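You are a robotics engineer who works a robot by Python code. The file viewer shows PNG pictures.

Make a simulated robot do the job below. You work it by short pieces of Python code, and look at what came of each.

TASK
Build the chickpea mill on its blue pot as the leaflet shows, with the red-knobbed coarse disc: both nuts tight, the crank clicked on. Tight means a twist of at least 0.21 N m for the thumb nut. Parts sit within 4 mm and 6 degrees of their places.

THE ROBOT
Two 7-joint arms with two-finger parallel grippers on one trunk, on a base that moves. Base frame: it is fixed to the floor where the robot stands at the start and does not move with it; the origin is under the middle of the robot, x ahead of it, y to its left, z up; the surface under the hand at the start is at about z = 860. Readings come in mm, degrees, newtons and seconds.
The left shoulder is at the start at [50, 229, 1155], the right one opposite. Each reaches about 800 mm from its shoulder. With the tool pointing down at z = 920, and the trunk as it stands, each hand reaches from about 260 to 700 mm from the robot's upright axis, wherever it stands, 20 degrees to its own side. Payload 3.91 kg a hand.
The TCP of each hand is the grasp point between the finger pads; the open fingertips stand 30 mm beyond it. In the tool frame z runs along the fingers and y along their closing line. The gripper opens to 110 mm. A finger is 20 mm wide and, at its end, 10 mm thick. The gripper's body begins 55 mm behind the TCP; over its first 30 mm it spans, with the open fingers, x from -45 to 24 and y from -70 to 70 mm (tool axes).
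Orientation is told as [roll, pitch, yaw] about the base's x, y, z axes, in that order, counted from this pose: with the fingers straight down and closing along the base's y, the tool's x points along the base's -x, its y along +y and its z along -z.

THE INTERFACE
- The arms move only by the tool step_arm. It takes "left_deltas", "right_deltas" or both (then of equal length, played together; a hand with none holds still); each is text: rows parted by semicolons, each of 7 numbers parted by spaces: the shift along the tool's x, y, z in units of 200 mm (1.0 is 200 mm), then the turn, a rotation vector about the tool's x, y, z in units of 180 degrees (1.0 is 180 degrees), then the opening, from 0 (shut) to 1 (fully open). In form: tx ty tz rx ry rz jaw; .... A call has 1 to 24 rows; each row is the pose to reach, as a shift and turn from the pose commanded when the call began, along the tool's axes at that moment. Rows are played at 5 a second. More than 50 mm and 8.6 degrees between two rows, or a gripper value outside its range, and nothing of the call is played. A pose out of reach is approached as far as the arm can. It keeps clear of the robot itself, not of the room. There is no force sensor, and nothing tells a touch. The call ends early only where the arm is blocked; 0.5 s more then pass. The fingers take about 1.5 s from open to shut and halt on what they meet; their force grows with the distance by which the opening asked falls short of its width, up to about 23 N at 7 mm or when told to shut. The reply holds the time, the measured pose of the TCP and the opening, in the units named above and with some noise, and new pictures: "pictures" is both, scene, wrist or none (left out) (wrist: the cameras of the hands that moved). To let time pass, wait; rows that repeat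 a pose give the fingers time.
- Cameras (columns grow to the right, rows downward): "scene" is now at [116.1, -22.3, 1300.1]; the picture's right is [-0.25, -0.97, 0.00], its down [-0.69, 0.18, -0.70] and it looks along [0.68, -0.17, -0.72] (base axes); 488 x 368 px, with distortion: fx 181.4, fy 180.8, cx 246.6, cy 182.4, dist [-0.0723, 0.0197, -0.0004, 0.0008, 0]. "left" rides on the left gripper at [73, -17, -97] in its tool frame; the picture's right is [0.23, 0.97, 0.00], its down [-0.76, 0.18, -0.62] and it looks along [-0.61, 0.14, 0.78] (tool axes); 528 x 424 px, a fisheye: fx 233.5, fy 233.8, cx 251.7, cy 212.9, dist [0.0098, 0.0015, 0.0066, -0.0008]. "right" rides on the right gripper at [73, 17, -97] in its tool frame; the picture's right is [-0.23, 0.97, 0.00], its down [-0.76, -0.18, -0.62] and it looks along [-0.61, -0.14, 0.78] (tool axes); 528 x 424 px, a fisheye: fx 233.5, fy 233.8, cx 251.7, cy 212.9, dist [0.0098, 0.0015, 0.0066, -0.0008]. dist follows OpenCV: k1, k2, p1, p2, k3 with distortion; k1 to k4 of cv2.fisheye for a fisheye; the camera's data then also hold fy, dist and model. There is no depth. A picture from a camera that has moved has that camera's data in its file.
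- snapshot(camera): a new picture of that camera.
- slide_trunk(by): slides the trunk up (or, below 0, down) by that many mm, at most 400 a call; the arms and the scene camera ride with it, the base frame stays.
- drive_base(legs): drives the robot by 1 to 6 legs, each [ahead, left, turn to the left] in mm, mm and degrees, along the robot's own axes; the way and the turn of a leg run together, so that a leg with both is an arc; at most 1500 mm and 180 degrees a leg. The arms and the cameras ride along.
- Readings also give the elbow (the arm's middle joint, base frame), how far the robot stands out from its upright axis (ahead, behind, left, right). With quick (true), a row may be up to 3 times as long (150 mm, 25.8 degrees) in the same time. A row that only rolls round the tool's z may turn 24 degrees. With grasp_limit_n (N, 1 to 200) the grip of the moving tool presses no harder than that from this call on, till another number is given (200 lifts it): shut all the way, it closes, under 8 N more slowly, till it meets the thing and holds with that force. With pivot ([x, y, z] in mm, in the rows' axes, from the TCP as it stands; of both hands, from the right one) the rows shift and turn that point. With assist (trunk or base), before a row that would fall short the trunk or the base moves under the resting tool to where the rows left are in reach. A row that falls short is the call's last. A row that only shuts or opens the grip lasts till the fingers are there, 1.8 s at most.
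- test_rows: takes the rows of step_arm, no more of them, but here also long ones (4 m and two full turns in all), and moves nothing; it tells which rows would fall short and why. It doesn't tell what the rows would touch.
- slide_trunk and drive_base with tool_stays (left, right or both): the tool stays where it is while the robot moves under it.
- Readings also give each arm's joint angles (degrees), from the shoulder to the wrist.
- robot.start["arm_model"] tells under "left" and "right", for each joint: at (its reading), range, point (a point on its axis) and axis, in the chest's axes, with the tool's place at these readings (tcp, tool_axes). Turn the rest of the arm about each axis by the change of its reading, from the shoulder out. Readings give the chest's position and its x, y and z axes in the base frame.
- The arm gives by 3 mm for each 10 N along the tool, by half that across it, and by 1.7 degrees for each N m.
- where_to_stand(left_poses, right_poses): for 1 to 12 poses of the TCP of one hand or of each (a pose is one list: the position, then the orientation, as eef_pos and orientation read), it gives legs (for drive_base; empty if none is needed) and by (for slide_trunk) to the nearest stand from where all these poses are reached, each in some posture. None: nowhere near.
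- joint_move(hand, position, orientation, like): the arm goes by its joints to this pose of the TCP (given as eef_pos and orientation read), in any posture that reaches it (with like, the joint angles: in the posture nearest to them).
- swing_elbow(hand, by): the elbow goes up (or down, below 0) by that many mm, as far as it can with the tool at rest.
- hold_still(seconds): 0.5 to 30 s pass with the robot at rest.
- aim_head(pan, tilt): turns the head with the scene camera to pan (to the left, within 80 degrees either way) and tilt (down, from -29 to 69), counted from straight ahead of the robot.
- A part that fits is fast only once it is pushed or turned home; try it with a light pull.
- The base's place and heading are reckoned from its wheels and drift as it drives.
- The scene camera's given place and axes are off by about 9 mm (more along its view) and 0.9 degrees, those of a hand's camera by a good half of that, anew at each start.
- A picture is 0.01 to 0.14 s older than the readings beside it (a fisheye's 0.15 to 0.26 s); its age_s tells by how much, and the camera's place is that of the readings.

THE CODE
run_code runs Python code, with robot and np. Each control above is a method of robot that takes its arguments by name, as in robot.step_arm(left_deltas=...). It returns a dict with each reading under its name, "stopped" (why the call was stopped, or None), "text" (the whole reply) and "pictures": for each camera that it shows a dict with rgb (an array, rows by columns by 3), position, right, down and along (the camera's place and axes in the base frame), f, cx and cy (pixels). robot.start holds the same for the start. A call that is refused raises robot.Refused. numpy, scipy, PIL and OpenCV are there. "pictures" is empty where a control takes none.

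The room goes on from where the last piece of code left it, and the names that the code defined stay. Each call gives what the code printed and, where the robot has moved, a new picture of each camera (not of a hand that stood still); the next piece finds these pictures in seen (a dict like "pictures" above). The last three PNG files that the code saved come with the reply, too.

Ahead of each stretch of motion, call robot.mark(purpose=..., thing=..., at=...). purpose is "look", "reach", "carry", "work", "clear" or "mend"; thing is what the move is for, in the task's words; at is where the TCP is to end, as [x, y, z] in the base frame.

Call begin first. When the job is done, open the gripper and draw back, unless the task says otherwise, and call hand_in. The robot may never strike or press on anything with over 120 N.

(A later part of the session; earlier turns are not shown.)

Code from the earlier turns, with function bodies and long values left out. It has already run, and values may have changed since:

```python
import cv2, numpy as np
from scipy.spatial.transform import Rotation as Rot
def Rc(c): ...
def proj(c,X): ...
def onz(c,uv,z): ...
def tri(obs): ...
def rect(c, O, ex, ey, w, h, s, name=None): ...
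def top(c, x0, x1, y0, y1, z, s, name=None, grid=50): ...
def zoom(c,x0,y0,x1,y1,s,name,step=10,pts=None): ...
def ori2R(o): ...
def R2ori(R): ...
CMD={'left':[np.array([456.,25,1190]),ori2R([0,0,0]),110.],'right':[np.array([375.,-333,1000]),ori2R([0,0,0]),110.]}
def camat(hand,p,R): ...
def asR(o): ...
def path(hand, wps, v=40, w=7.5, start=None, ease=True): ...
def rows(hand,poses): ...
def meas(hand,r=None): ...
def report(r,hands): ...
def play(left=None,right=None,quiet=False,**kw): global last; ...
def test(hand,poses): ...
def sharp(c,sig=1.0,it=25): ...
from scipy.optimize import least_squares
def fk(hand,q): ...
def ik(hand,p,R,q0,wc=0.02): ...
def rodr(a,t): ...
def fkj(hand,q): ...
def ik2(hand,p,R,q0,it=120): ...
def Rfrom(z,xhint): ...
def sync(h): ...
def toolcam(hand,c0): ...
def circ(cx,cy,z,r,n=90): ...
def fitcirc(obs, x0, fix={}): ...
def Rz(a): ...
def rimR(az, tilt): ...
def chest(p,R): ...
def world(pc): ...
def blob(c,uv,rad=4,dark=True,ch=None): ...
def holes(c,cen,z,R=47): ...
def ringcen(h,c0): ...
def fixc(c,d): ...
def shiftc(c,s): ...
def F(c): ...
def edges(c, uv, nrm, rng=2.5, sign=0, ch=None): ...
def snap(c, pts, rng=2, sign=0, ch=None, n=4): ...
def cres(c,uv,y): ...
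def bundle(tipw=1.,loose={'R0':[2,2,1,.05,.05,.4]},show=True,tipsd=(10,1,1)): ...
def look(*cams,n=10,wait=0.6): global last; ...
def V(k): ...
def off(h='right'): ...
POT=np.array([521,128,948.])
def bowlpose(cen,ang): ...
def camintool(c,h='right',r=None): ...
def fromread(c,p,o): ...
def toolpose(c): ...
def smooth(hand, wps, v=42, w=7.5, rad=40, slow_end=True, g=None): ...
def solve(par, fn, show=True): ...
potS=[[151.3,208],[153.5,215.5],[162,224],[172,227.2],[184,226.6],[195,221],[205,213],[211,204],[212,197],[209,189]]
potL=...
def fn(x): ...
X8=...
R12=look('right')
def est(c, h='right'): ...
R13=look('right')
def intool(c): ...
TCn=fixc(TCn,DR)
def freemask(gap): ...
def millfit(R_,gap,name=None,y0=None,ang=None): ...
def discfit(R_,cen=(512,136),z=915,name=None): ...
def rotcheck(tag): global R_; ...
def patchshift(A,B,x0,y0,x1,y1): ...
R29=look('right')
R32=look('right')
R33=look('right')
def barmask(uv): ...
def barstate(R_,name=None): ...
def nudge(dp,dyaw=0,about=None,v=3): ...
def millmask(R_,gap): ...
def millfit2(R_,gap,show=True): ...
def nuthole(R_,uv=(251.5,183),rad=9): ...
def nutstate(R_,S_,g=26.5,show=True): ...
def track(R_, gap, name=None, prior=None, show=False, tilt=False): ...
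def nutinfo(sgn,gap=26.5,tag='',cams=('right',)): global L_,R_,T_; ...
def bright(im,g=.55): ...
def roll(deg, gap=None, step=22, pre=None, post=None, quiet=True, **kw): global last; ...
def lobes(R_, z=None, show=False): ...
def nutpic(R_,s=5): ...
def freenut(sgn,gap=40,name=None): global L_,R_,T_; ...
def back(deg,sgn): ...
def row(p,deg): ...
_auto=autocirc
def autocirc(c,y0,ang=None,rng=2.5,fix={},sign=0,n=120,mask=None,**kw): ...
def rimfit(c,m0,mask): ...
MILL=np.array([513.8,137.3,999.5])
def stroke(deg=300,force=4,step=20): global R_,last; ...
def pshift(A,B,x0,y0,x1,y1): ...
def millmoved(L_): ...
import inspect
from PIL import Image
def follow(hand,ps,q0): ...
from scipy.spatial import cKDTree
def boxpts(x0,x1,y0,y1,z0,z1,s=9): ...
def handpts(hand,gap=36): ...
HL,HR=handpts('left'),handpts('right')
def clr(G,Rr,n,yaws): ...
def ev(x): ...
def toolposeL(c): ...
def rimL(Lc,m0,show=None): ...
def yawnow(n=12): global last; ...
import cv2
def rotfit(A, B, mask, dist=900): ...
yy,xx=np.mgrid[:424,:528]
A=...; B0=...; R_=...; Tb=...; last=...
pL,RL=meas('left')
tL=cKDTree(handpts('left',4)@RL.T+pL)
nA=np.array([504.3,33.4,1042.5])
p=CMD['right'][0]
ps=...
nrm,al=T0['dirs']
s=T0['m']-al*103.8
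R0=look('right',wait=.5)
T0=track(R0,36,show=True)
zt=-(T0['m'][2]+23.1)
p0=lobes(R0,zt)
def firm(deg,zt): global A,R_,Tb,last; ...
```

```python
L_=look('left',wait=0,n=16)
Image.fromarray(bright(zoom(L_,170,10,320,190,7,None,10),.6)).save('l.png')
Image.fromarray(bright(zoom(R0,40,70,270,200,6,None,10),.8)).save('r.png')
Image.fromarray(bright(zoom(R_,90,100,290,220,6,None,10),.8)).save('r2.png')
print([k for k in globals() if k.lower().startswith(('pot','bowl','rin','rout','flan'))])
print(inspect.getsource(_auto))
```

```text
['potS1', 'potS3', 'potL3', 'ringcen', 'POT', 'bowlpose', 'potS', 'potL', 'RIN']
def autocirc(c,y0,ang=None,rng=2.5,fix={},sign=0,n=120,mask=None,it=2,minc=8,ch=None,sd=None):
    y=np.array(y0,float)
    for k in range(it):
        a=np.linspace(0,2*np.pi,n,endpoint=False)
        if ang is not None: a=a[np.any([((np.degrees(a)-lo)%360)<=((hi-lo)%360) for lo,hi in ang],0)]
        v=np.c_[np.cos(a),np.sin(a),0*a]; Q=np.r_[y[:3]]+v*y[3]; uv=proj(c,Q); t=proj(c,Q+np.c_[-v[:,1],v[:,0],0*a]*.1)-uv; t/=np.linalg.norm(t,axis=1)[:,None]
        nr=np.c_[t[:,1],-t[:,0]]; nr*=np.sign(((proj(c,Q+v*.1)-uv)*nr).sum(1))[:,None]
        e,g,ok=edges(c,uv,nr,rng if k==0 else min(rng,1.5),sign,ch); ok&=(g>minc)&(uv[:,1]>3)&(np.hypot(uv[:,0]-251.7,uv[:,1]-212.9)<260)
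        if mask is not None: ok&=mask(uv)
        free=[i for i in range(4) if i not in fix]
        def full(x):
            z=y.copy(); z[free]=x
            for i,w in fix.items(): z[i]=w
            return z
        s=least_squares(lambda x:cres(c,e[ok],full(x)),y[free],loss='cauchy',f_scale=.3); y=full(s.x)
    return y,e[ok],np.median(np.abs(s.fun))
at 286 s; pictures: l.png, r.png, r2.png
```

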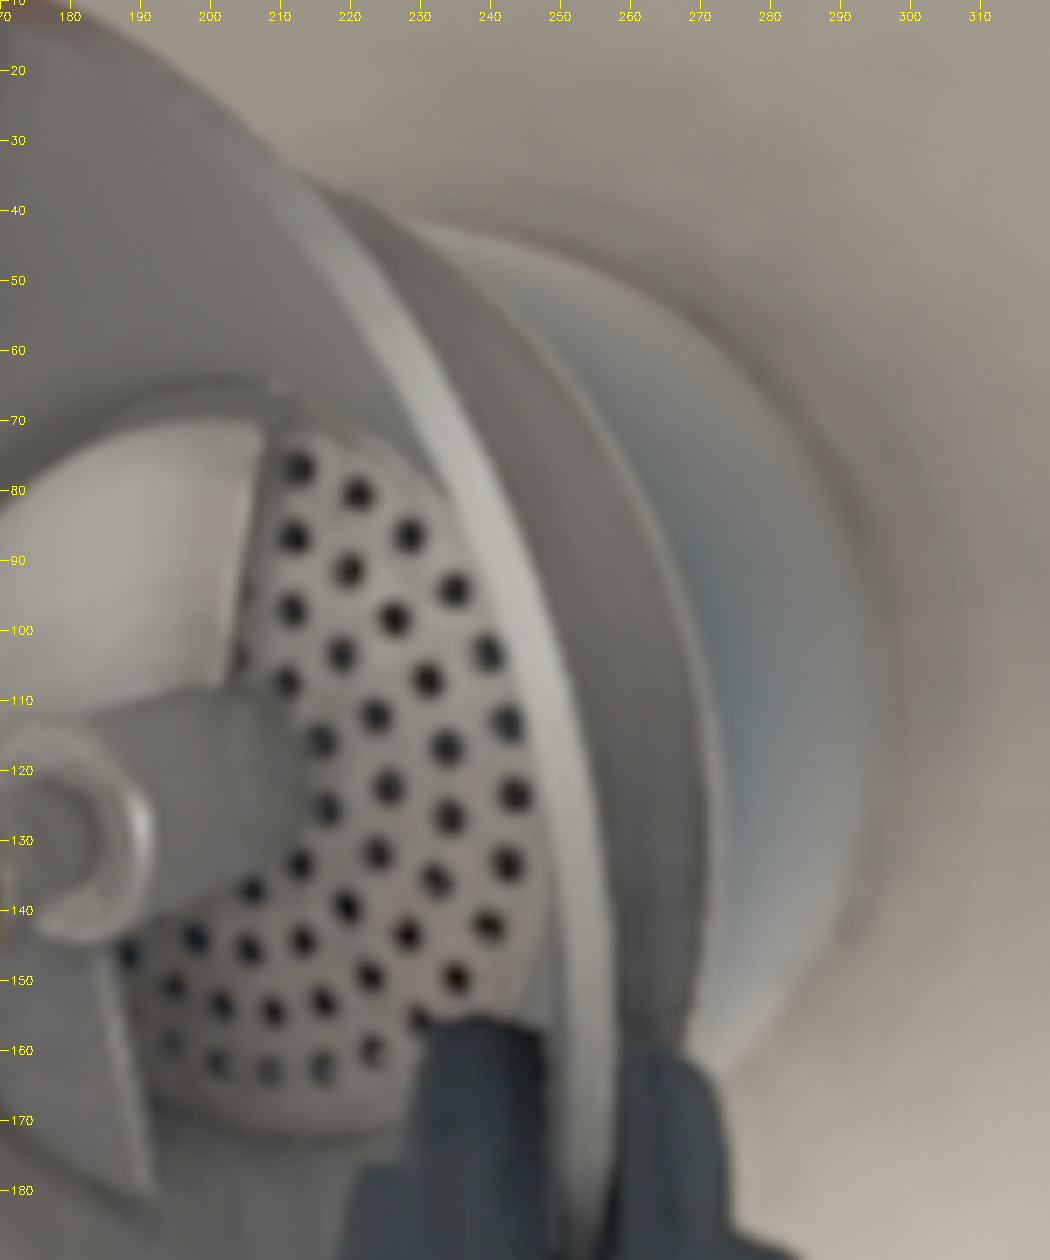

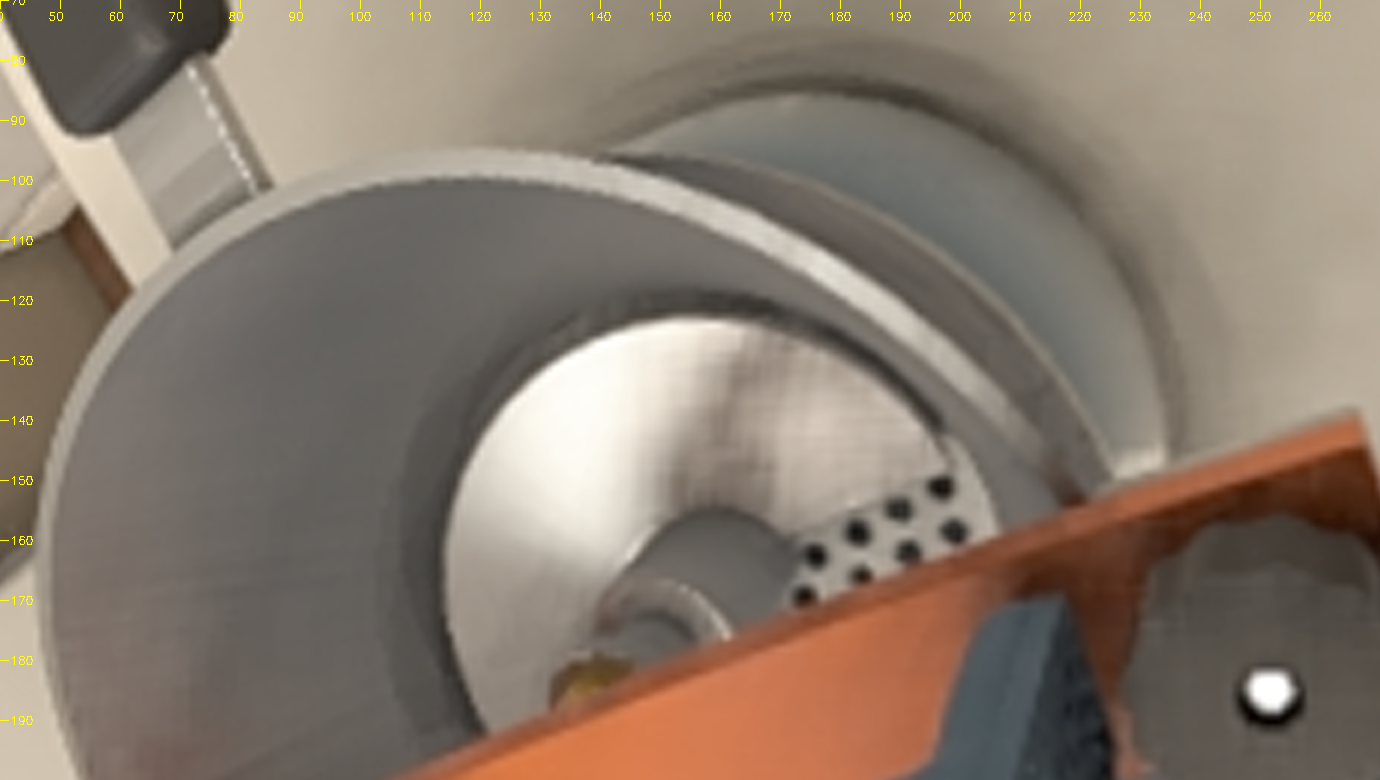

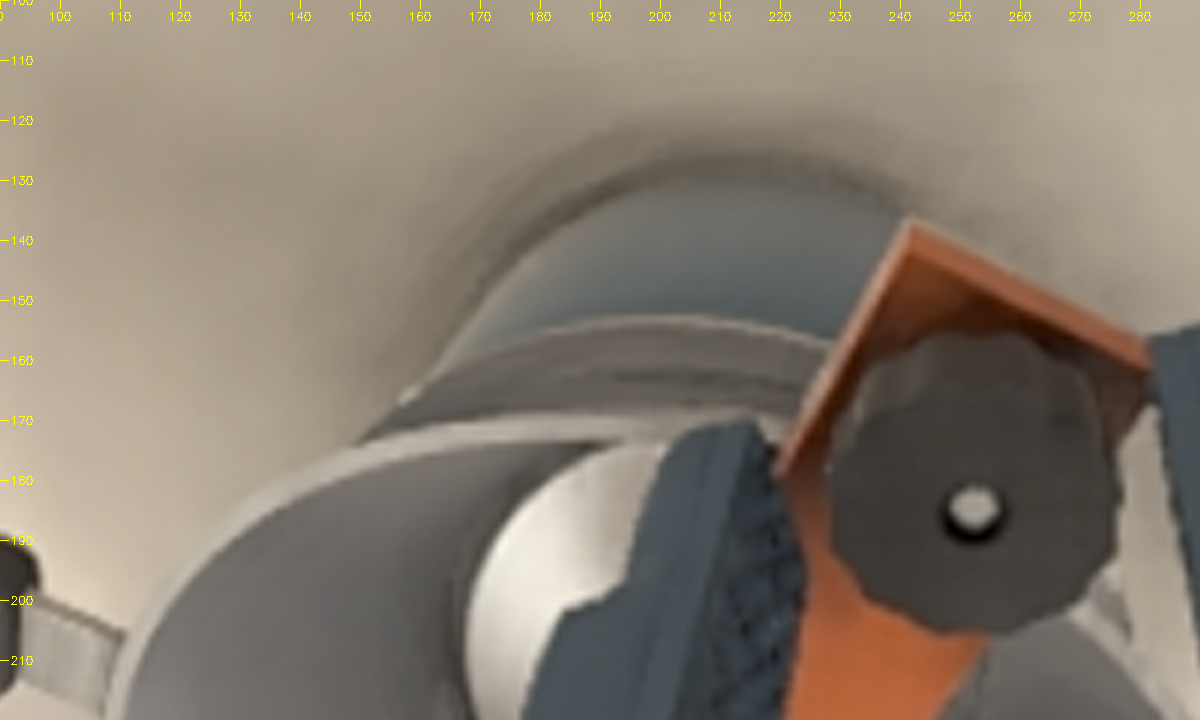

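```python
print(POT,potS,potL)
def potfoot(c,m,angs,r0=76,dz=-140):
    a=np.radians(angs); v=np.c_[np.cos(a),np.sin(a),0*a]; Q=m+[0,0,dz]+v*r0; uv=proj(c,Q); t=proj(c,Q+np.c_[-v[:,1],v[:,0],0*a]*.1)-uv; t/=np.linalg.norm(t,axis=1)[:,None]
    nr=np.c_[t[:,1],-t[:,0]]; nr*=np.sign(((proj(c,Q+v*.1)-uv)*nr).sum(1))[:,None]
    e,g,ok=edges(c,uv,nr,4,-1); X=onz(c,e,m[2]+dz)-m
    return e,X,g,ok
Lc=fixc(L_,X8['dL']); mL,r,n=rimL(Lc,MILL+[-2,0,0]); print(mL,r,n)
views=[]
for nm,pic,gap in (('A169',R0,36),('A127',R_,38),('B195',B0,26.7)):
    T=track(pic,gap); views.append((nm,T['c'],T['m']))
views.append(('L',Lc,mL))
ims=[]
for nm,c,m in views:
    az=np.degrees(np.arctan2(*(c['position']-m)[[1,0]])); angs=az+np.arange(-45,46,5.)
    e,X,g,ok=potfoot(c,m,angs)
    print(nm,'az %.0f'%az,[(int(a),round(float(np.hypot(*x[:2])),1)) for a,x,gg,o in zip(angs,X,g,ok) if o and gg>4])
    cx,cy=e.mean(0).astype(int); ims.append(bright(zoom(c,cx-70,cy-70,cx+70,cy+70,4,None,0,e[ok&(g>4)]),.7))
Image.fromarray(np.vstack([np.hstack(ims[:2]),np.hstack(ims[2:])])).save('r.png')
```

```text
[521. 128. 948.] [[151.3, 208], [153.5, 215.5], [162, 224], [172, 227.2], [184, 226.6], [195, 221], [205, 213], [211, 204], [212, 197], [209, 189]] [[216, 136], [207, 143], [202.5, 152], [205, 160], [215, 168], [232, 174.7], [252, 177.8], [270, 176.6], [284, 171], [292, 163], [294.8, 156], [291, 147.5], [279, 138]]
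[512.21 138.26 999.43] 0.26495795324631866 55
A169 az -67 [(-112, 74.4), (-107, 73.5), (-102, 73.4), (-97, 73.5), (-92, 73.6), (-87, 73.5), (-82, 73.5), (-77, 73.1), (-72, 73.3), (-67, 73.0), (-62, 73.0), (-57, 73.0), (-52, 73.3), (-47, 73.5), (-42, 73.2), (-37, 73.2), (-32, 73.6), (-27, 73.8), (-22, 73.6)]
A127 az -84 [(-113, 76.7), (-103, 74.1), (-98, 72.8), (-83, 71.9), (-58, 72.6), (-53, 72.3), (-48, 72.4), (-43, 73.1), (-38, 72.6)]
B195 az 53 [(7, 71.8), (12, 72.6), (17, 72.9), (22, 72.5), (27, 71.6), (92, 71.6), (97, 71.7)]
L az -156 [(-200, 72.9), (-195, 73.4), (-190, 73.2), (-185, 72.6), (-145, 73.3), (-140, 73.2), (-135, 73.5), (-130, 73.8), (-125, 73.9), (-120, 74.4), (-115, 74.6), (-110, 74.7)]
at 286 s; pictures: r.png
```

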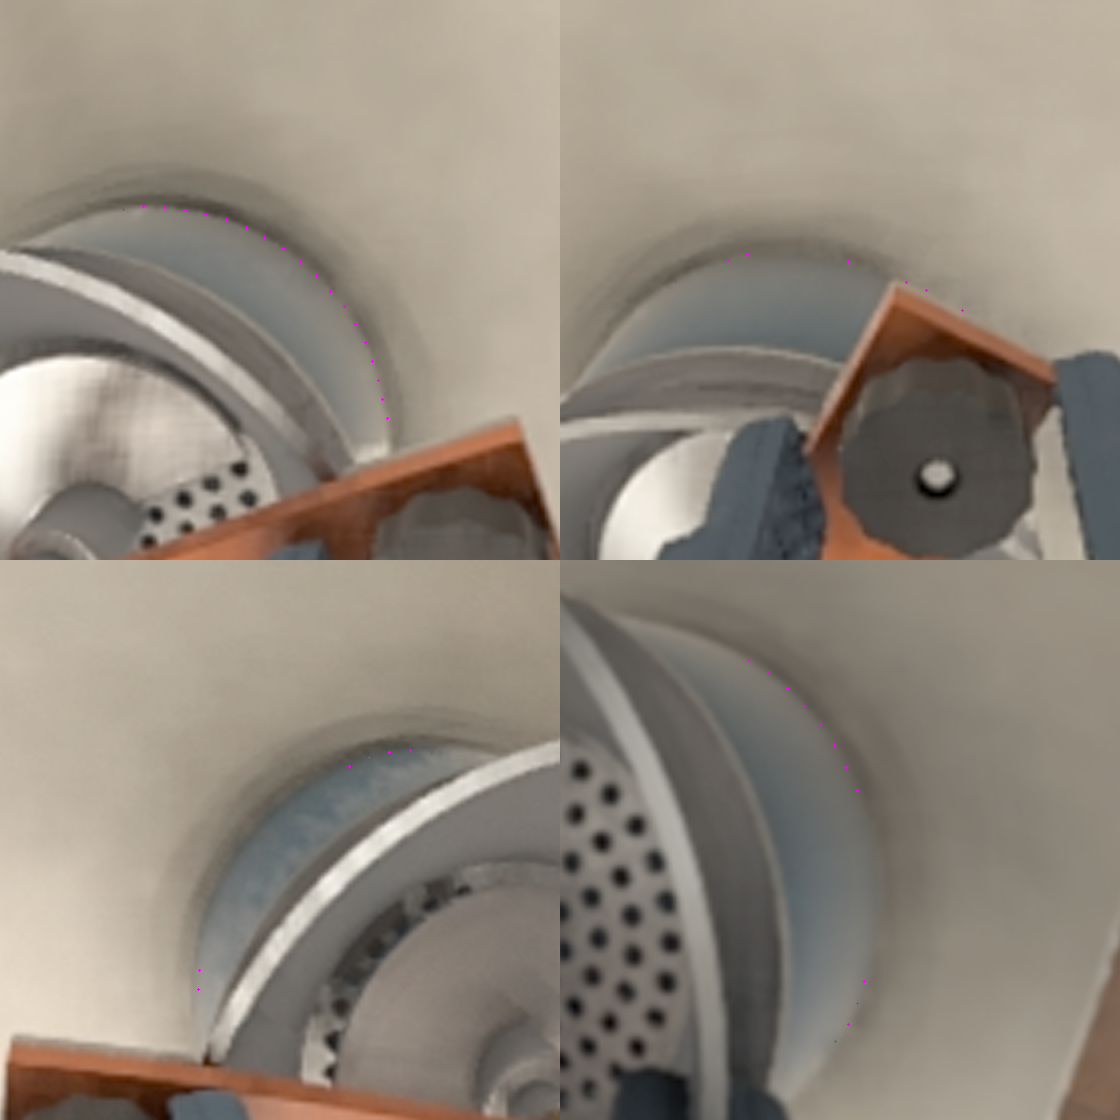

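```python
names=[k for k,v in globals().items() if isinstance(v,dict) and 'rgb' in v and 'position' in v and k[0] in 'RLS' and k[1:].rstrip('abc').isdigit()]
Bp=np.array([604,-218.5,878]); Cp=np.array([452,-505,895])
def vis(k,P):
    c=globals()[k]; uv=proj(c,P)[0]; d=np.linalg.norm(P-c['position']); h,w=c['rgb'].shape[:2]
    return (d,uv) if (15<uv[0]<w-15 and 12<uv[1]<(235 if k[0]!='S' else h) and (P-c['position'])@c['along']>0) else None
for P,fn,hw in ((Bp,'b.png',26),(Cp,'c.png',85)):
    L=sorted([(vis(k,P)[0],k) for k in names if vis(k,P)])[:8]; print([(round(d),k) for d,k in L]); ims=[]
    for d,k in L:
        c=globals()[k]; uv=proj(c,P)[0]; h=int(hw*c['f']/d*1.1)+2
        im=np.pad(c['rgb'],((200,200),(200,200),(0,0))); x,y=(uv+200).round().astype(int)
        im=cv2.resize(im[y-h:y+h,x-h:x+h],(380,380),interpolation=cv2.INTER_CUBIC); cv2.putText(im,k,(5,20),0,.7,(255,255,0),2); ims.append(im)
    ims+=[ims[0]*0]*(8-len(ims))
    Image.fromarray(np.vstack([np.hstack(ims[:4]),np.hstack(ims[4:])])).save(fn)
```

```text
[(123, 'R25'), (168, 'R24'), (170, 'R29'), (188, 'R28'), (249, 'R3'), (364, 'R4'), (364, 'R52'), (374, 'R43')]
[(146, 'R33'), (178, 'R32'), (188, 'R13'), (219, 'R12'), (311, 'R3'), (359, 'R39'), (445, 'R5'), (445, 'R5b')]
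at 286 s; pictures: b.png, c.png
```

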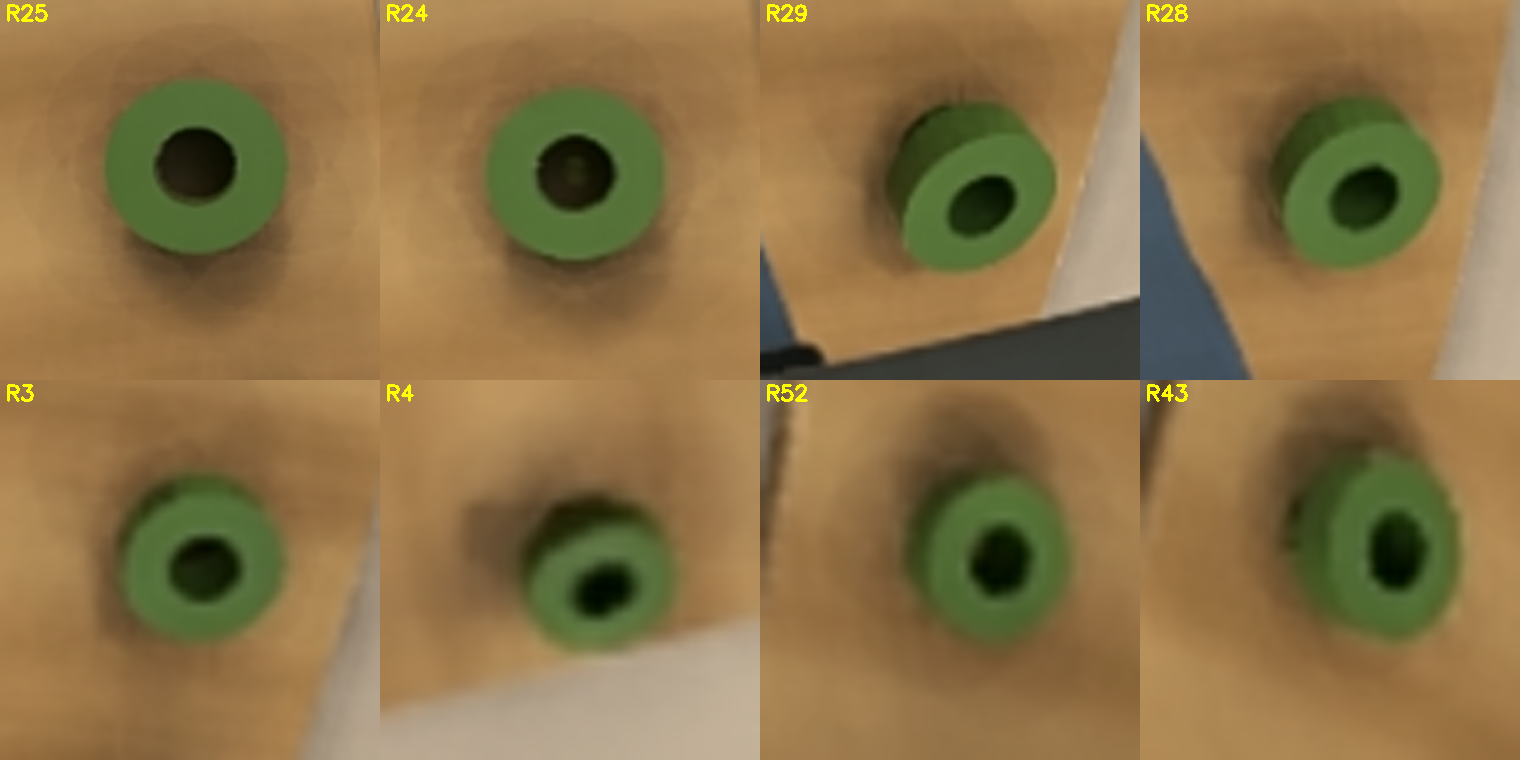

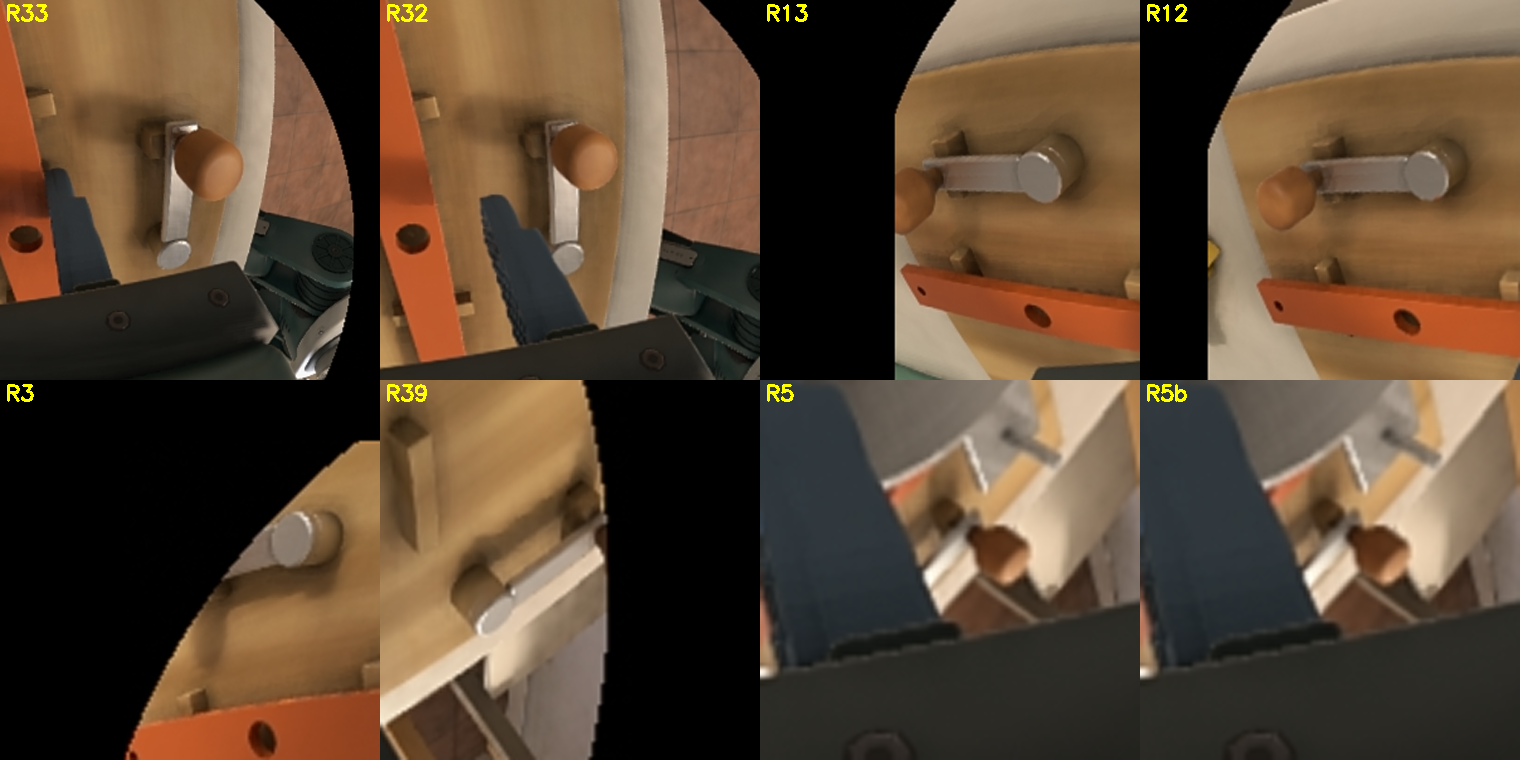

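```python
ims=[]
for k,P,hw,s in (('R29',Bp,30,12),('R43',Bp,15,24)):
    c=F(globals()[k]); uv=proj(c,P)[0].round().astype(int); ims.append(bright(zoom(c,uv[0]-hw,uv[1]-hw,uv[0]+hw,uv[1]+hw,s,None,5),.6))
Image.fromarray(np.hstack(ims)).save('b.png')
c=F(R13); uv=proj(c,Cp)[0]; print(uv); Image.fromarray(bright(zoom(c,0,max(0,int(uv[1])-60),150,int(uv[1])+50,9,None,10),.8)).save('c.png')
c=F(R33); uv=proj(c,Cp)[0]; print(uv); Image.fromarray(bright(zoom(c,int(uv[0])-55,max(0,int(uv[1])-70),int(uv[0])+65,int(uv[1])+80,8,None,10),.8)).save('c2.png')
```

```text
[ 32.04 162.86]
[393.75 169.91]
at 286 s; pictures: b.png, c.png, c2.png
```

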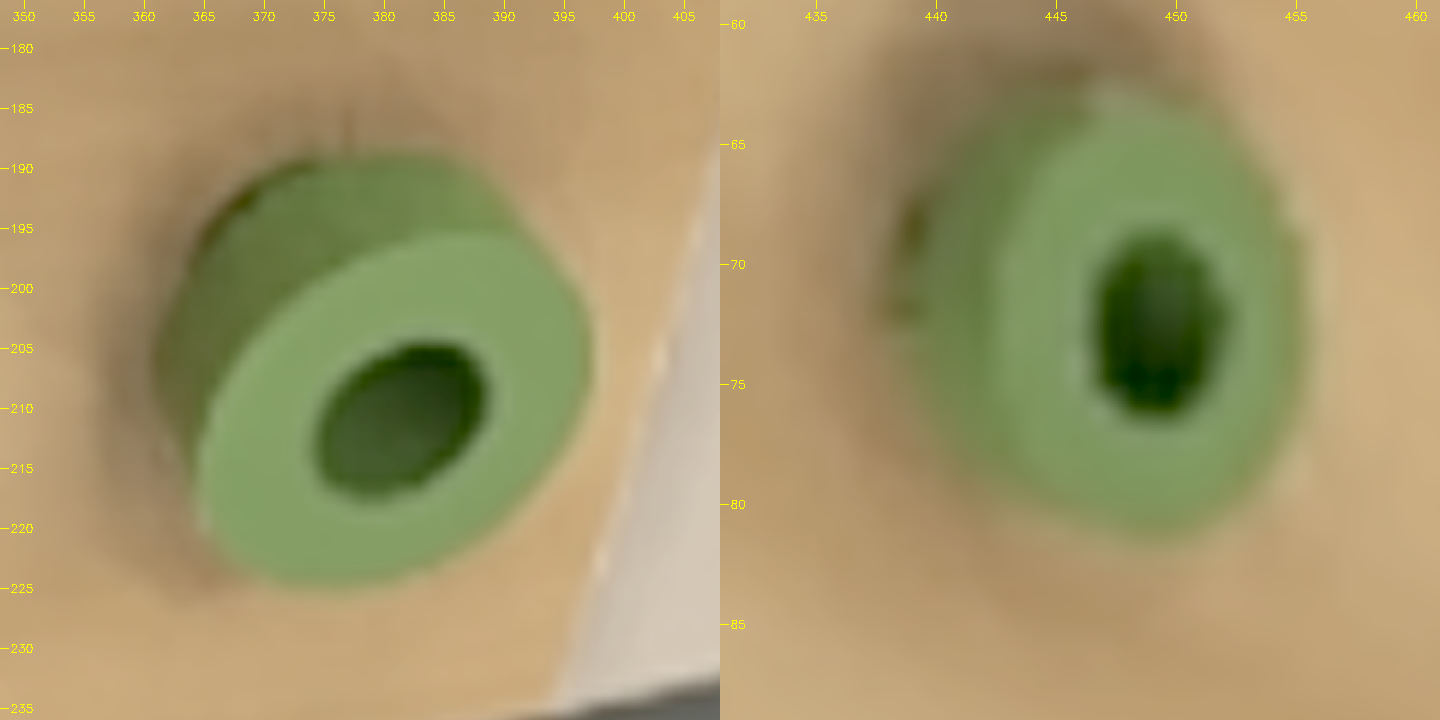

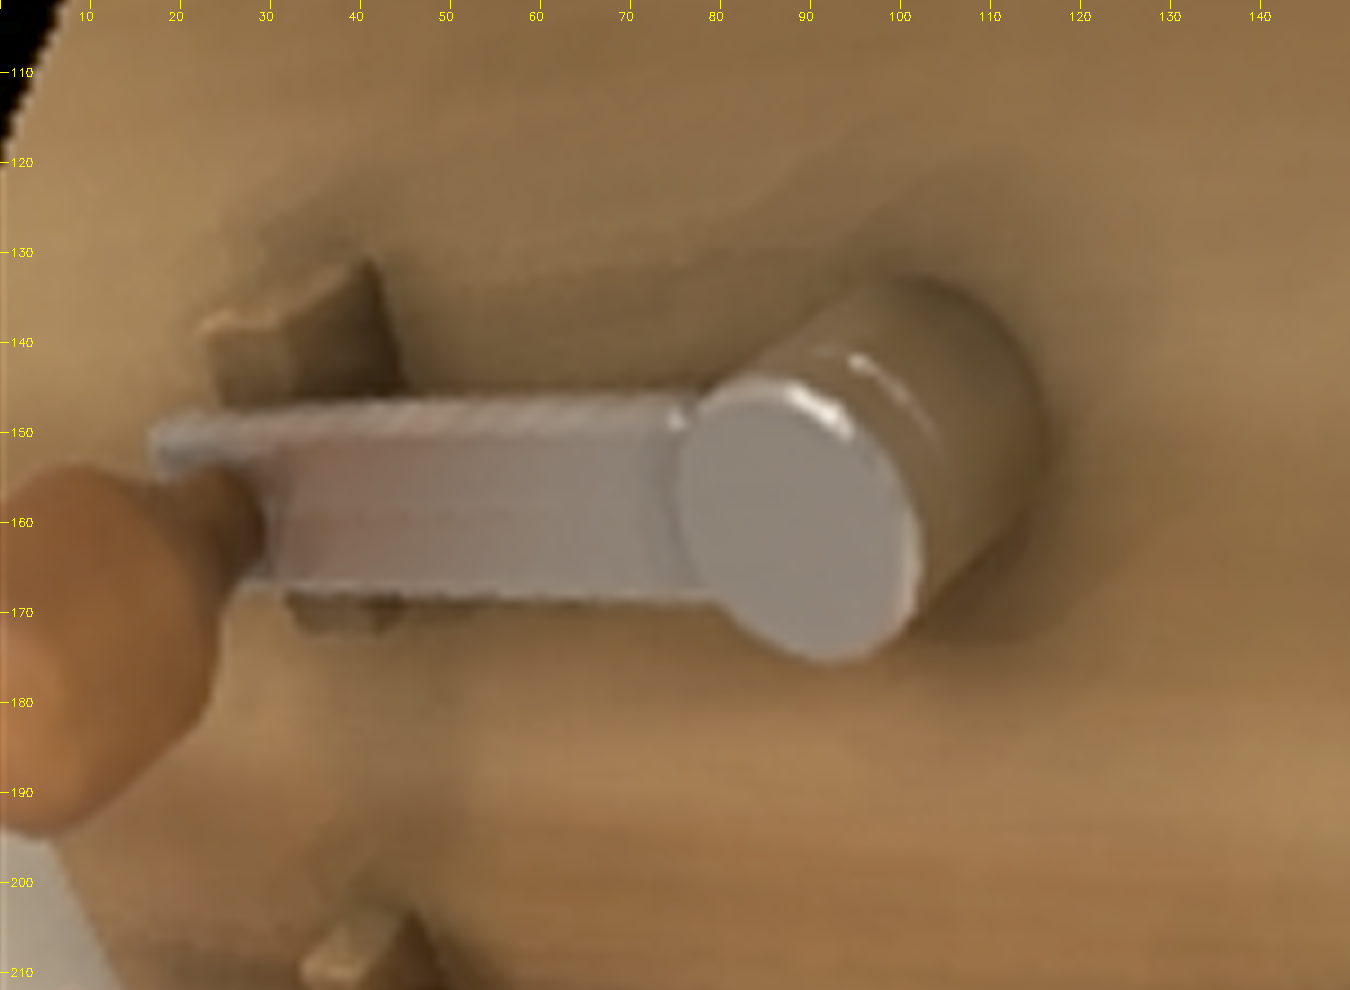

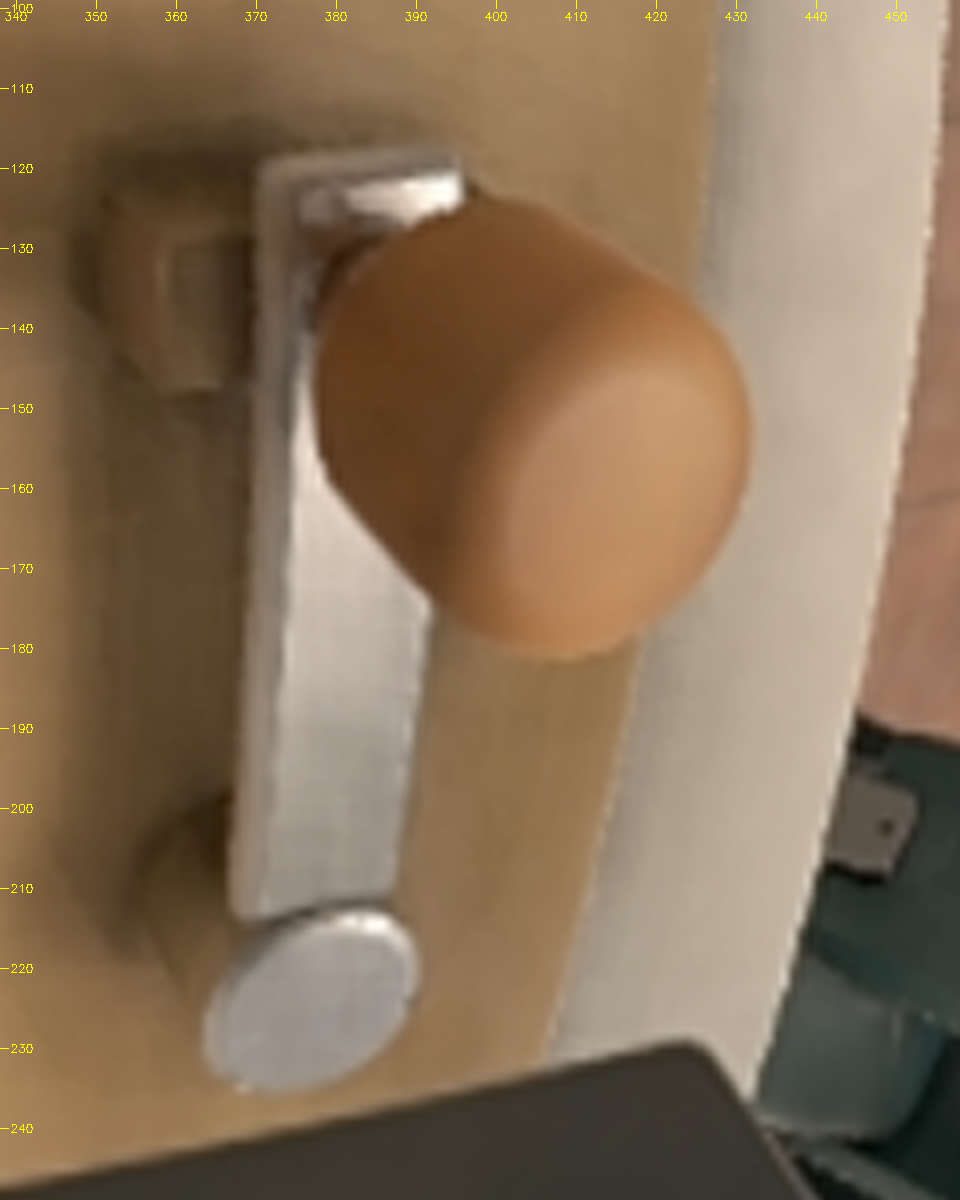

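```python
GCH=[-1,1.4,-.4]
def greenmask(c): 
    im=c['rgb'].astype(float); return im[...,1]-im[...,0]
# bush: top face from several views
E=[]
for k in ('R25','R24','R29','R28','R3'):
    c=F(globals()[k]); y,e,r=_auto(c,[604,-218.5,883.2,5.5],None,4,{2:883.2},1,60); 
    y2,e2,r2=_auto(c,[*y[:2],883.2,12.3],None,2,{2:883.2},0,60)
    print(k,'bore',y.round(2),round(r,2),'outer',y2.round(2),round(r2,2)); E.append((c,e))
s=least_squares(lambda y:np.concatenate([cres(c,e,y) for c,e in E]),[604,-218.5,883.2,5.5],loss='cauchy',f_scale=.5); print('bore all',s.x)
c=F(R29); y=_auto(c,[604,-218.5,883.2,5.5],None,4,{2:883.2},1,60)[0]
a=np.radians(np.arange(0,360,10)); ring=lambda cx,cy,z,r: np.c_[cx+r*np.cos(a),cy+r*np.sin(a),z+0*a]
pts=np.vstack([proj(c,ring(y[0],y[1],883.2,12)),proj(c,ring(y[0],y[1],883.2-9,12)),proj(c,ring(y[0],y[1],867.7,8))])
Image.fromarray(bright(zoom(c,350,175,410,235,14,None,5,pts),.6)).save('b.png')
# crank
c13,c33=F(R13),F(R33)
print('hub top',tri([c13,c33],[[88.7,160.2],[377,223.9]]) if 'tri' in globals() else None)
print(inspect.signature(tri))
```

```text
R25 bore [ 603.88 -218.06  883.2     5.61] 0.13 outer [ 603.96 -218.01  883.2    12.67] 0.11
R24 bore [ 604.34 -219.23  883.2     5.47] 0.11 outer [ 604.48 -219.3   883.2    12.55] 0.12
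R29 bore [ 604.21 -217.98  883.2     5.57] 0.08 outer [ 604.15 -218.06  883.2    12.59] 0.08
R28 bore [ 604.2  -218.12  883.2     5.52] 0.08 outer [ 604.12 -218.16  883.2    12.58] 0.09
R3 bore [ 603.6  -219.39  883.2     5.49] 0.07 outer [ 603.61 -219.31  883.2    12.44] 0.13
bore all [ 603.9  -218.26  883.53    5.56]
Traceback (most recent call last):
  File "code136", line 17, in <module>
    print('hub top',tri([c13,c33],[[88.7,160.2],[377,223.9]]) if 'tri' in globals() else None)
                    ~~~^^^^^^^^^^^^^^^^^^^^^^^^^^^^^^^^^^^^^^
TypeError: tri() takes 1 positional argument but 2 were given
at 286 s; pictures: b.png
```

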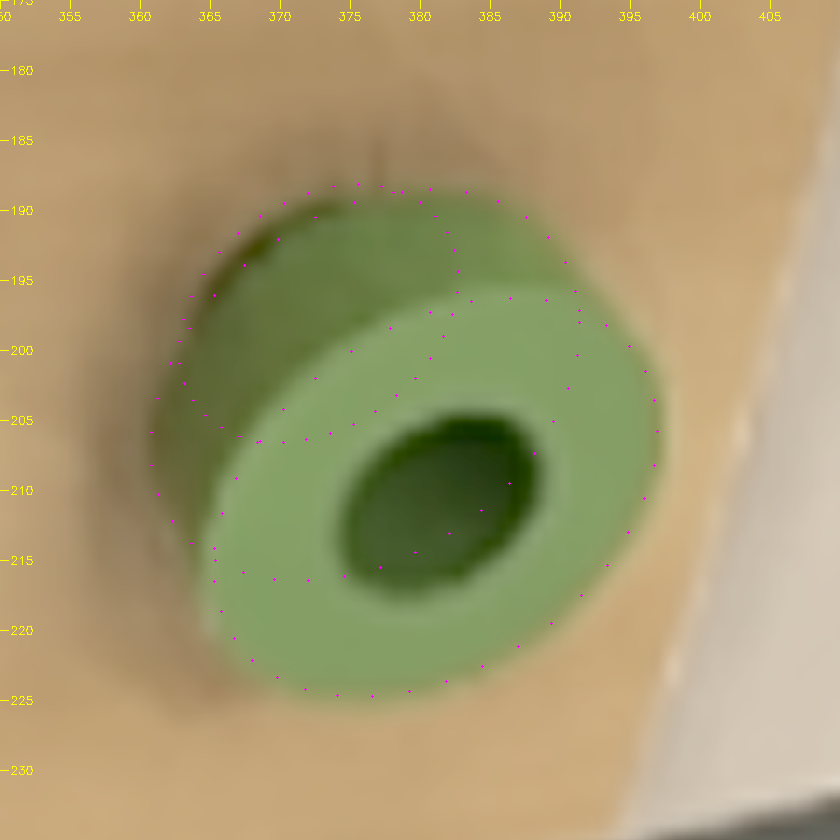

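```python
hub=tri([(c13,[88.7,160.2]),(c33,[377,223.9])]); print('hub top',hub)
hp=hub[0] if isinstance(hub,tuple) else hub
E=[]
for k in ('R13','R12','R33','R3'):
    c=F(globals()[k]); y,e,r=_auto(c,[*hp,11.5],None,2.5,{2:hp[2]},-1,60); print(k,y,round(r,2),len(e)); E.append((c,e))
s=least_squares(lambda y:np.concatenate([cres(c,e,y) for c,e in E]),[*hp,11.5],loss='cauchy',f_scale=.5); HUB=s.x; print('hub',HUB)
print('arm corners',onz(c33,[[374.5,122],[395.5,120.5],[372,213.5],[387,211]],HUB[2]-3))
print('arm edges 13',onz(c13,[[30,151],[74,149.5],[30,167.5],[78,169]],HUB[2]-3))
c12=F(R12); print(proj(c12,[[450,-550,930]]),proj(F(R32),[[450,-550,930]]))
Image.fromarray(np.hstack([bright(zoom(c12,0,110,140,220,6,None,10),.8),bright(zoom(F(R32),310,100,420,210,6,None,10),.8)])).save('c.png')
```

```text
hub top (array([ 457.96, -457.39,  886.99]), [0.4, 0.4])
R13 [ 457.58 -458.01  886.99   11.03] 0.13 53
R12 [ 457.31 -457.23  886.99   10.9 ] 0.15 51
R33 [ 458.25 -456.3   886.99   10.82] 0.22 55
R3 [ 458.16 -456.13  886.99   10.68] 0.13 35
hub [ 457.43 -457.05  887.48   10.86]
arm corners [[ 458.4  -531.49  884.48]
 [ 444.76 -530.1   884.48]
 [ 461.59 -466.06  884.48]
 [ 449.59 -464.7   884.48]]
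arm edges 13 [[ 447.06 -516.81  884.48]
 [ 450.4  -469.8   884.48]
 [ 460.36 -525.04  884.48]
 [ 464.67 -471.93  884.48]]
[[  4.61 160.43]] [[384.34  91.35]]
at 286 s; pictures: c.png
```

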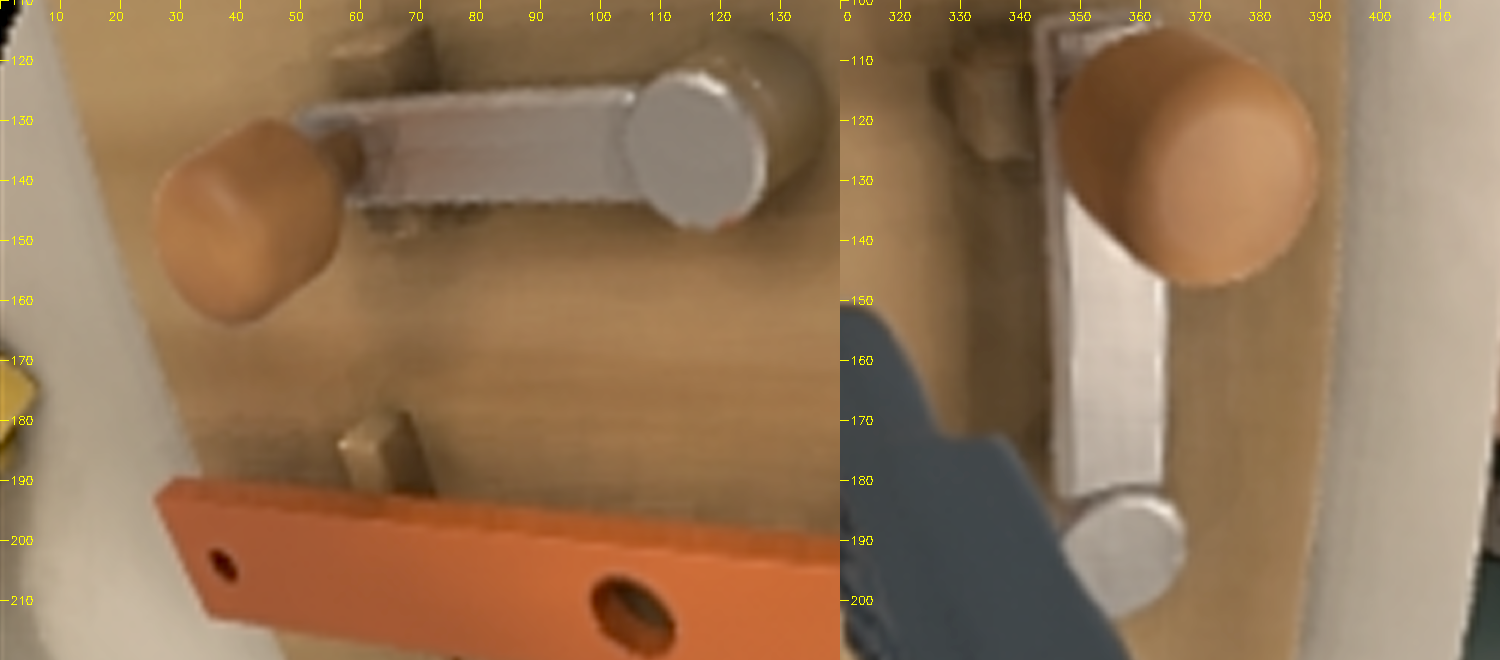

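```python
pL,RL=meas('left'); camT=dict(L_); 
def camat(p,R):
    c=dict(L_); c['position']=p+R@(RL.T@(L_['position']-pL))
    for k in ('right','down','along'): c[k]=R@RL.T@L_[k]
    return c
SH=np.array([513.5,137,1020.])
tS=cKDTree(np.vstack([HR@ori2R([0,0,y]).T+[513.5,137,z] for y in (90,130) for z in (1040,1080)]))
qL=np.array(last['left_joint angles']); out=[]
up=CMD['left'][0]-CMD['left'][1][:,2]*42
for pos in ((345,230,1045),(350,260,1040),(370,280,1040),(330,200,1050),(390,300,1030),(360,240,1050)):
  for az,tl,ln in ((176,15,-7),(160,25,-10),(150,35,-10),(140,40,0),(150,25,-30),(130,45,-10)):
    R=rimR(az,tl)[0]@Rot.from_euler('y',ln,degrees=True).as_matrix()@Rz(180); p=np.array(pos,float); c=camat(p,R)
    q,e,mg,el=ik2('left',*chest(p,R),qL,it=60); d=c['position']-SH
    H=handpts('left',24)@R.T+p
    print(pos,(az,tl,ln),'e %.0f j4 %.0f'%(e,q[3]),'px',proj(c,SH)[0].round(),'dist %.0f elev %.0f az %.0f'%(np.linalg.norm(d),np.degrees(np.arcsin(d[2]/np.linalg.norm(d))),np.degrees(np.arctan2(d[1],d[0]))),'clr %.0f'%tS.query(H)[0].min())
```

```text
(345, 230, 1045) (176, 15, -7) e 0 j4 140 px [75. 44.] dist 227 elev 35 az 170 clr 49
(345, 230, 1045) (160, 25, -10) e 0 j4 141 px [ 93. 105.] dist 257 elev 31 az 166 clr 64
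(345, 230, 1045) (150, 35, -10) e 0 j4 142 px [119. 134.] dist 276 elev 27 az 164 clr 77
(345, 230, 1045) (140, 40, 0) e 18 j4 144 px [135. 140.] dist 284 elev 23 az 165 clr 82
(345, 230, 1045) (150, 25, -30) e 0 j4 128 px [ 88. 171.] dist 268 elev 32 az 155 clr 63
(345, 230, 1045) (130, 45, -10) e 0 j4 136 px [148. 188.] dist 296 elev 23 az 157 clr 79
(350, 260, 1040) (176, 15, -7) e 0 j4 137 px [78.  7.] dist 227 elev 34 az 160 clr 65
(350, 260, 1040) (160, 25, -10) e 0 j4 138 px [89. 74.] dist 258 elev 29 az 159 clr 75
(350, 260, 1040) (150, 35, -10) e 0 j4 139 px [113. 107.] dist 279 elev 25 az 157 clr 91
(350, 260, 1040) (140, 40, 0) e 0 j4 142 px [126. 115.] dist 287 elev 22 az 158 clr 98
(350, 260, 1040) (150, 25, -30) e 0 j4 123 px [ 83. 143.] dist 275 elev 30 az 147 clr 81
(350, 260, 1040) (130, 45, -10) e 0 j4 131 px [139. 165.] dist 302 elev 21 az 151 clr 98
(370, 280, 1040) (176, 15, -7) e 0 j4 132 px [ 98. -23.] dist 219 elev 35 az 152 clr 62
(370, 280, 1040) (160, 25, -10) e 0 j4 133 px [99. 47.] dist 250 elev 30 az 152 clr 78
(370, 280, 1040) (150, 35, -10) e 0 j4 133 px [118.  83.] dist 271 elev 26 az 151 clr 90
(370, 280, 1040) (140, 40, 0) e 0 j4 136 px [128.  92.] dist 278 elev 22 az 152 clr 95
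(370, 280, 1040) (150, 25, -30) e 0 j4 117 px [ 92. 118.] dist 271 elev 30 az 141 clr 88
(370, 280, 1040) (130, 45, -10) e 0 j4 125 px [139. 143.] dist 296 elev 22 az 145 clr 99
(330, 200, 1050) (176, 15, -7) e 0 j4 143 px [68. 80.] dist 240 elev 35 az 179 clr 56
(330, 200, 1050) (160, 25, -10) e 15 j4 144 px [ 94. 136.] dist 268 elev 30 az 175 clr 65
(330, 200, 1050) (150, 35, -10) e 31 j4 144 px [123. 162.] dist 286 elev 27 az 171 clr 72
(330, 200, 1050) (140, 40, 0) e 65 j4 144 px [142. 166.] dist 294 elev 23 az 172 clr 76
(330, 200, 1050) (150, 25, -30) e 0 j4 133 px [ 89. 203.] dist 274 elev 32 az 163 clr 55
(330, 200, 1050) (130, 45, -10) e 0 j4 142 px [155. 213.] dist 302 elev 23 az 164 clr 67
(390, 300, 1030) (176, 15, -7) e 0 j4 127 px [113. -59.] dist 208 elev 34 az 143 clr 50
(390, 300, 1030) (160, 25, -10) e 0 j4 127 px [102.  17.] dist 239 elev 29 az 144 clr 91
(390, 300, 1030) (150, 35, -10) e 0 j4 127 px [117.  56.] dist 261 elev 25 az 144 clr 98
(390, 300, 1030) (140, 40, 0) e 0 j4 131 px [121.  67.] dist 267 elev 21 az 146 clr 99
(390, 300, 1030) (150, 25, -30) e 0 j4 111 px [95. 90.] dist 265 elev 29 az 134 clr 103
(390, 300, 1030) (130, 45, -10) e 0 j4 119 px [133. 119.] dist 289 elev 20 az 139 clr 109
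(360, 240, 1050) (176, 15, -7) e 0 j4 136 px [92. 30.] dist 220 elev 38 az 165 clr 43
(360, 240, 1050) (160, 25, -10) e 0 j4 138 px [104.  90.] dist 249 elev 33 az 163 clr 55
(360, 240, 1050) (150, 35, -10) e 0 j4 139 px [128. 120.] dist 269 elev 29 az 160 clr 71
(360, 240, 1050) (140, 40, 0) e 0 j4 142 px [141. 126.] dist 276 elev 25 az 162 clr 77
(360, 240, 1050) (150, 25, -30) e 0 j4 123 px [ 98. 157.] dist 264 elev 34 az 150 clr 59
(360, 240, 1050) (130, 45, -10) e 0 j4 132 px [153. 174.] dist 289 elev 24 az 154 clr 77
at 286 s; pictures: none, as the robot has not moved
```

```python
Robs=rimR(152,35)[0]@Rot.from_euler('y',-10,degrees=True).as_matrix()@Rz(180); Pobs=np.array([360,245,1038.])
g0=CMD['left'][2]; CMD['left'][2]=22
psL=smooth('left',[(CMD['left'][0]-CMD['left'][1][:,2]*46,None,24),(Pobs,Robs,30)],v=26,rad=14)
CMD['left'][2]=g0
psL=[(CMD['left'][0],CMD['left'][1],22)]*3+psL
p=CMD['right'][0]; BUSH=np.array([604,-218.4,883.2])
psR=smooth('right',[(p+[0,0,36],[0,0,126],40),([560,-110,1050],[0,0,123],44),(BUSH+[0,0,80],[0,0,120],46),(BUSH+[0,0,52],[0,0,120],46)],v=36,rad=26)
print([q.round(0).tolist() for q,R,g in psR])
for q,R,g in psL:
    tips=np.array([q+R@[sx*10,s*(g/2+k),30] for s in (1,-1) for sx in (1,-1) for k in (0,10)]); rr=np.hypot(*(tips[:,:2]-MILL[:2]).T)
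    print(q.round(0),round(g),'inner tips r %.0f..%.0f z %.0f'%(rr[4:].min(),rr[4:].max(),tips[4:,2].min()))
test('left',psL); test('right',psR)
```

```text
[[503.0, 32.0, 1062.0], [514.0, 5.0, 1073.0], [527.0, -27.0, 1067.0], [540.0, -59.0, 1060.0], [552.0, -91.0, 1054.0], [564.0, -121.0, 1041.0], [575.0, -147.0, 1020.0], [586.0, -173.0, 1000.0], [596.0, -199.0, 979.0], [604.0, -218.0, 951.0], [604.0, -218.0, 935.0]]
[423. 144. 995.] 22 inner tips r 59..69 z 973
[423. 144. 995.] 22 inner tips r 59..69 z 973
[423. 144. 995.] 22 inner tips r 59..69 z 973
[ 417.  144. 1008.] 23 inner tips r 65..74 z 986
[ 406.  146. 1030.] 24 inner tips r 76..85 z 1008
[ 395.  165. 1037.] 25 inner tips r 88..98 z 1016
[ 385.  188. 1037.] 27 inner tips r 103..114 z 1017
[ 375.  211. 1038.] 28 inner tips r 121..131 z 1018
[ 365.  235. 1038.] 29 inner tips r 141..150 z 1020
[ 360.  245. 1038.] 30 inner tips r 150..159 z 1021
every row is in reach
every row is in reach
at 286 s; pictures: scene
```

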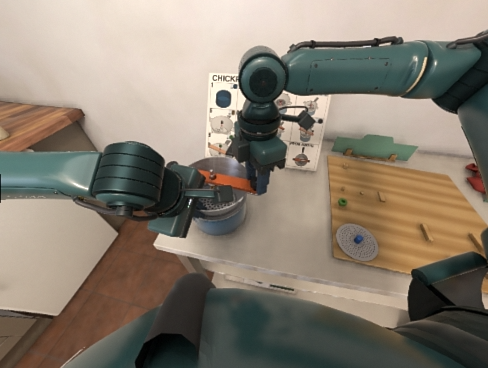

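```python
robot.mark(purpose='clear',thing='bowl rim',at=Pobs.round(0).tolist())
last=robot.step_arm(left_deltas='0 0 0 0 0 0 %.4f'%(22/110)); CMD['left'][2]=22; print(last['left_finger_gap'])
robot.mark(purpose='reach',thing='green bush',at=[604,-218,906])
play(left=psL[3:],right=psR)
R60,L60=look('right','left')
def bushfit(R_,guess,show=None):
    # bush top face from the TCP, upright frame; scale from its known radii
    pt,Rt=toolpose(R_); Ru=ori2R([0,0,R2ori(Rt)[2]]); c=dict(R_); c['position']=Rt@TCn['position']; c['right'],c['down'],c['along']=(Rt@Rc(TCn)).T
    g=np.array(guess)-pt; im=R_['rgb'].astype(float); gm=(im[...,1]-im[...,0]>12)&(im[...,1]-im[...,2]>15)
    uv=proj(c,g)[0]; gm&=np.hypot(xx-uv[0],yy-uv[1])<45
    dk=ndi.binary_fill_holes(gm)&(im.sum(2)<.6*np.median(im.sum(2)[gm]))&ndi.binary_erosion(ndi.binary_fill_holes(gm),iterations=4)
    lab,n=ndi.label(dk); j=1+np.argmax(ndi.sum(dk,lab,range(1,n+1))); h=np.array([xx[lab==j].mean(),yy[lab==j].mean()])
    g=onz(c,[h],g[2])[0]
    y,e,r=_auto(c,[*g,5.55],None,2.5,{2:g[2]},1,60)
    y2,e2,r2=_auto(c,[*y[:3],12.55],None,2,{2:g[2]},0,72)
    y3,e3,r3=_auto(c,[*y[:3],12.55],None,2,{3:12.55},0,72)
    if show: Image.fromarray(bright(zoom(c,h[0]-60,h[1]-50,h[0]+60,h[1]+50,9,None,10,np.vstack([e,e3])),.7)).save(show)
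    print('bore',y,'outer',y2,'by size',y3,round(r3,2),'abs',y3[:3]+pt)
    return y3[:3],c,pt
import scipy.ndimage as ndi
b,c,pt=bushfit(R60,BUSH,'b.png')
```

```text
22.0
left pos [ 362.   246.4 1036.7] ori [-35.4   8.   56.3] gap 31.0 err [ 2.   1.4 -1.3] [ 0.16 -0.09  0.07] j [ 86.7  72.5 -79.1 139.  -83.4  59.6 -78.6] t 288.9
right pos [ 604.2 -218.2  933.1] ori [ -0.5   0.1 119.9] gap 45.9 err [ 0.2  0.2 -2.1] [ 0.16 -0.48 -0.1 ] j [  94.9   80.8 -102.6  116.5   86.9  -82.4  -60.3] t 288.9
bore [  0.48   1.23 -51.93   5.61] outer [  0.49   1.17 -51.93  12.73] by size [  0.74   0.19 -49.87  12.55] 0.12 abs [ 604.17 -218.05  885.26]
at 290 s; pictures: scene, right, left, b.png
```

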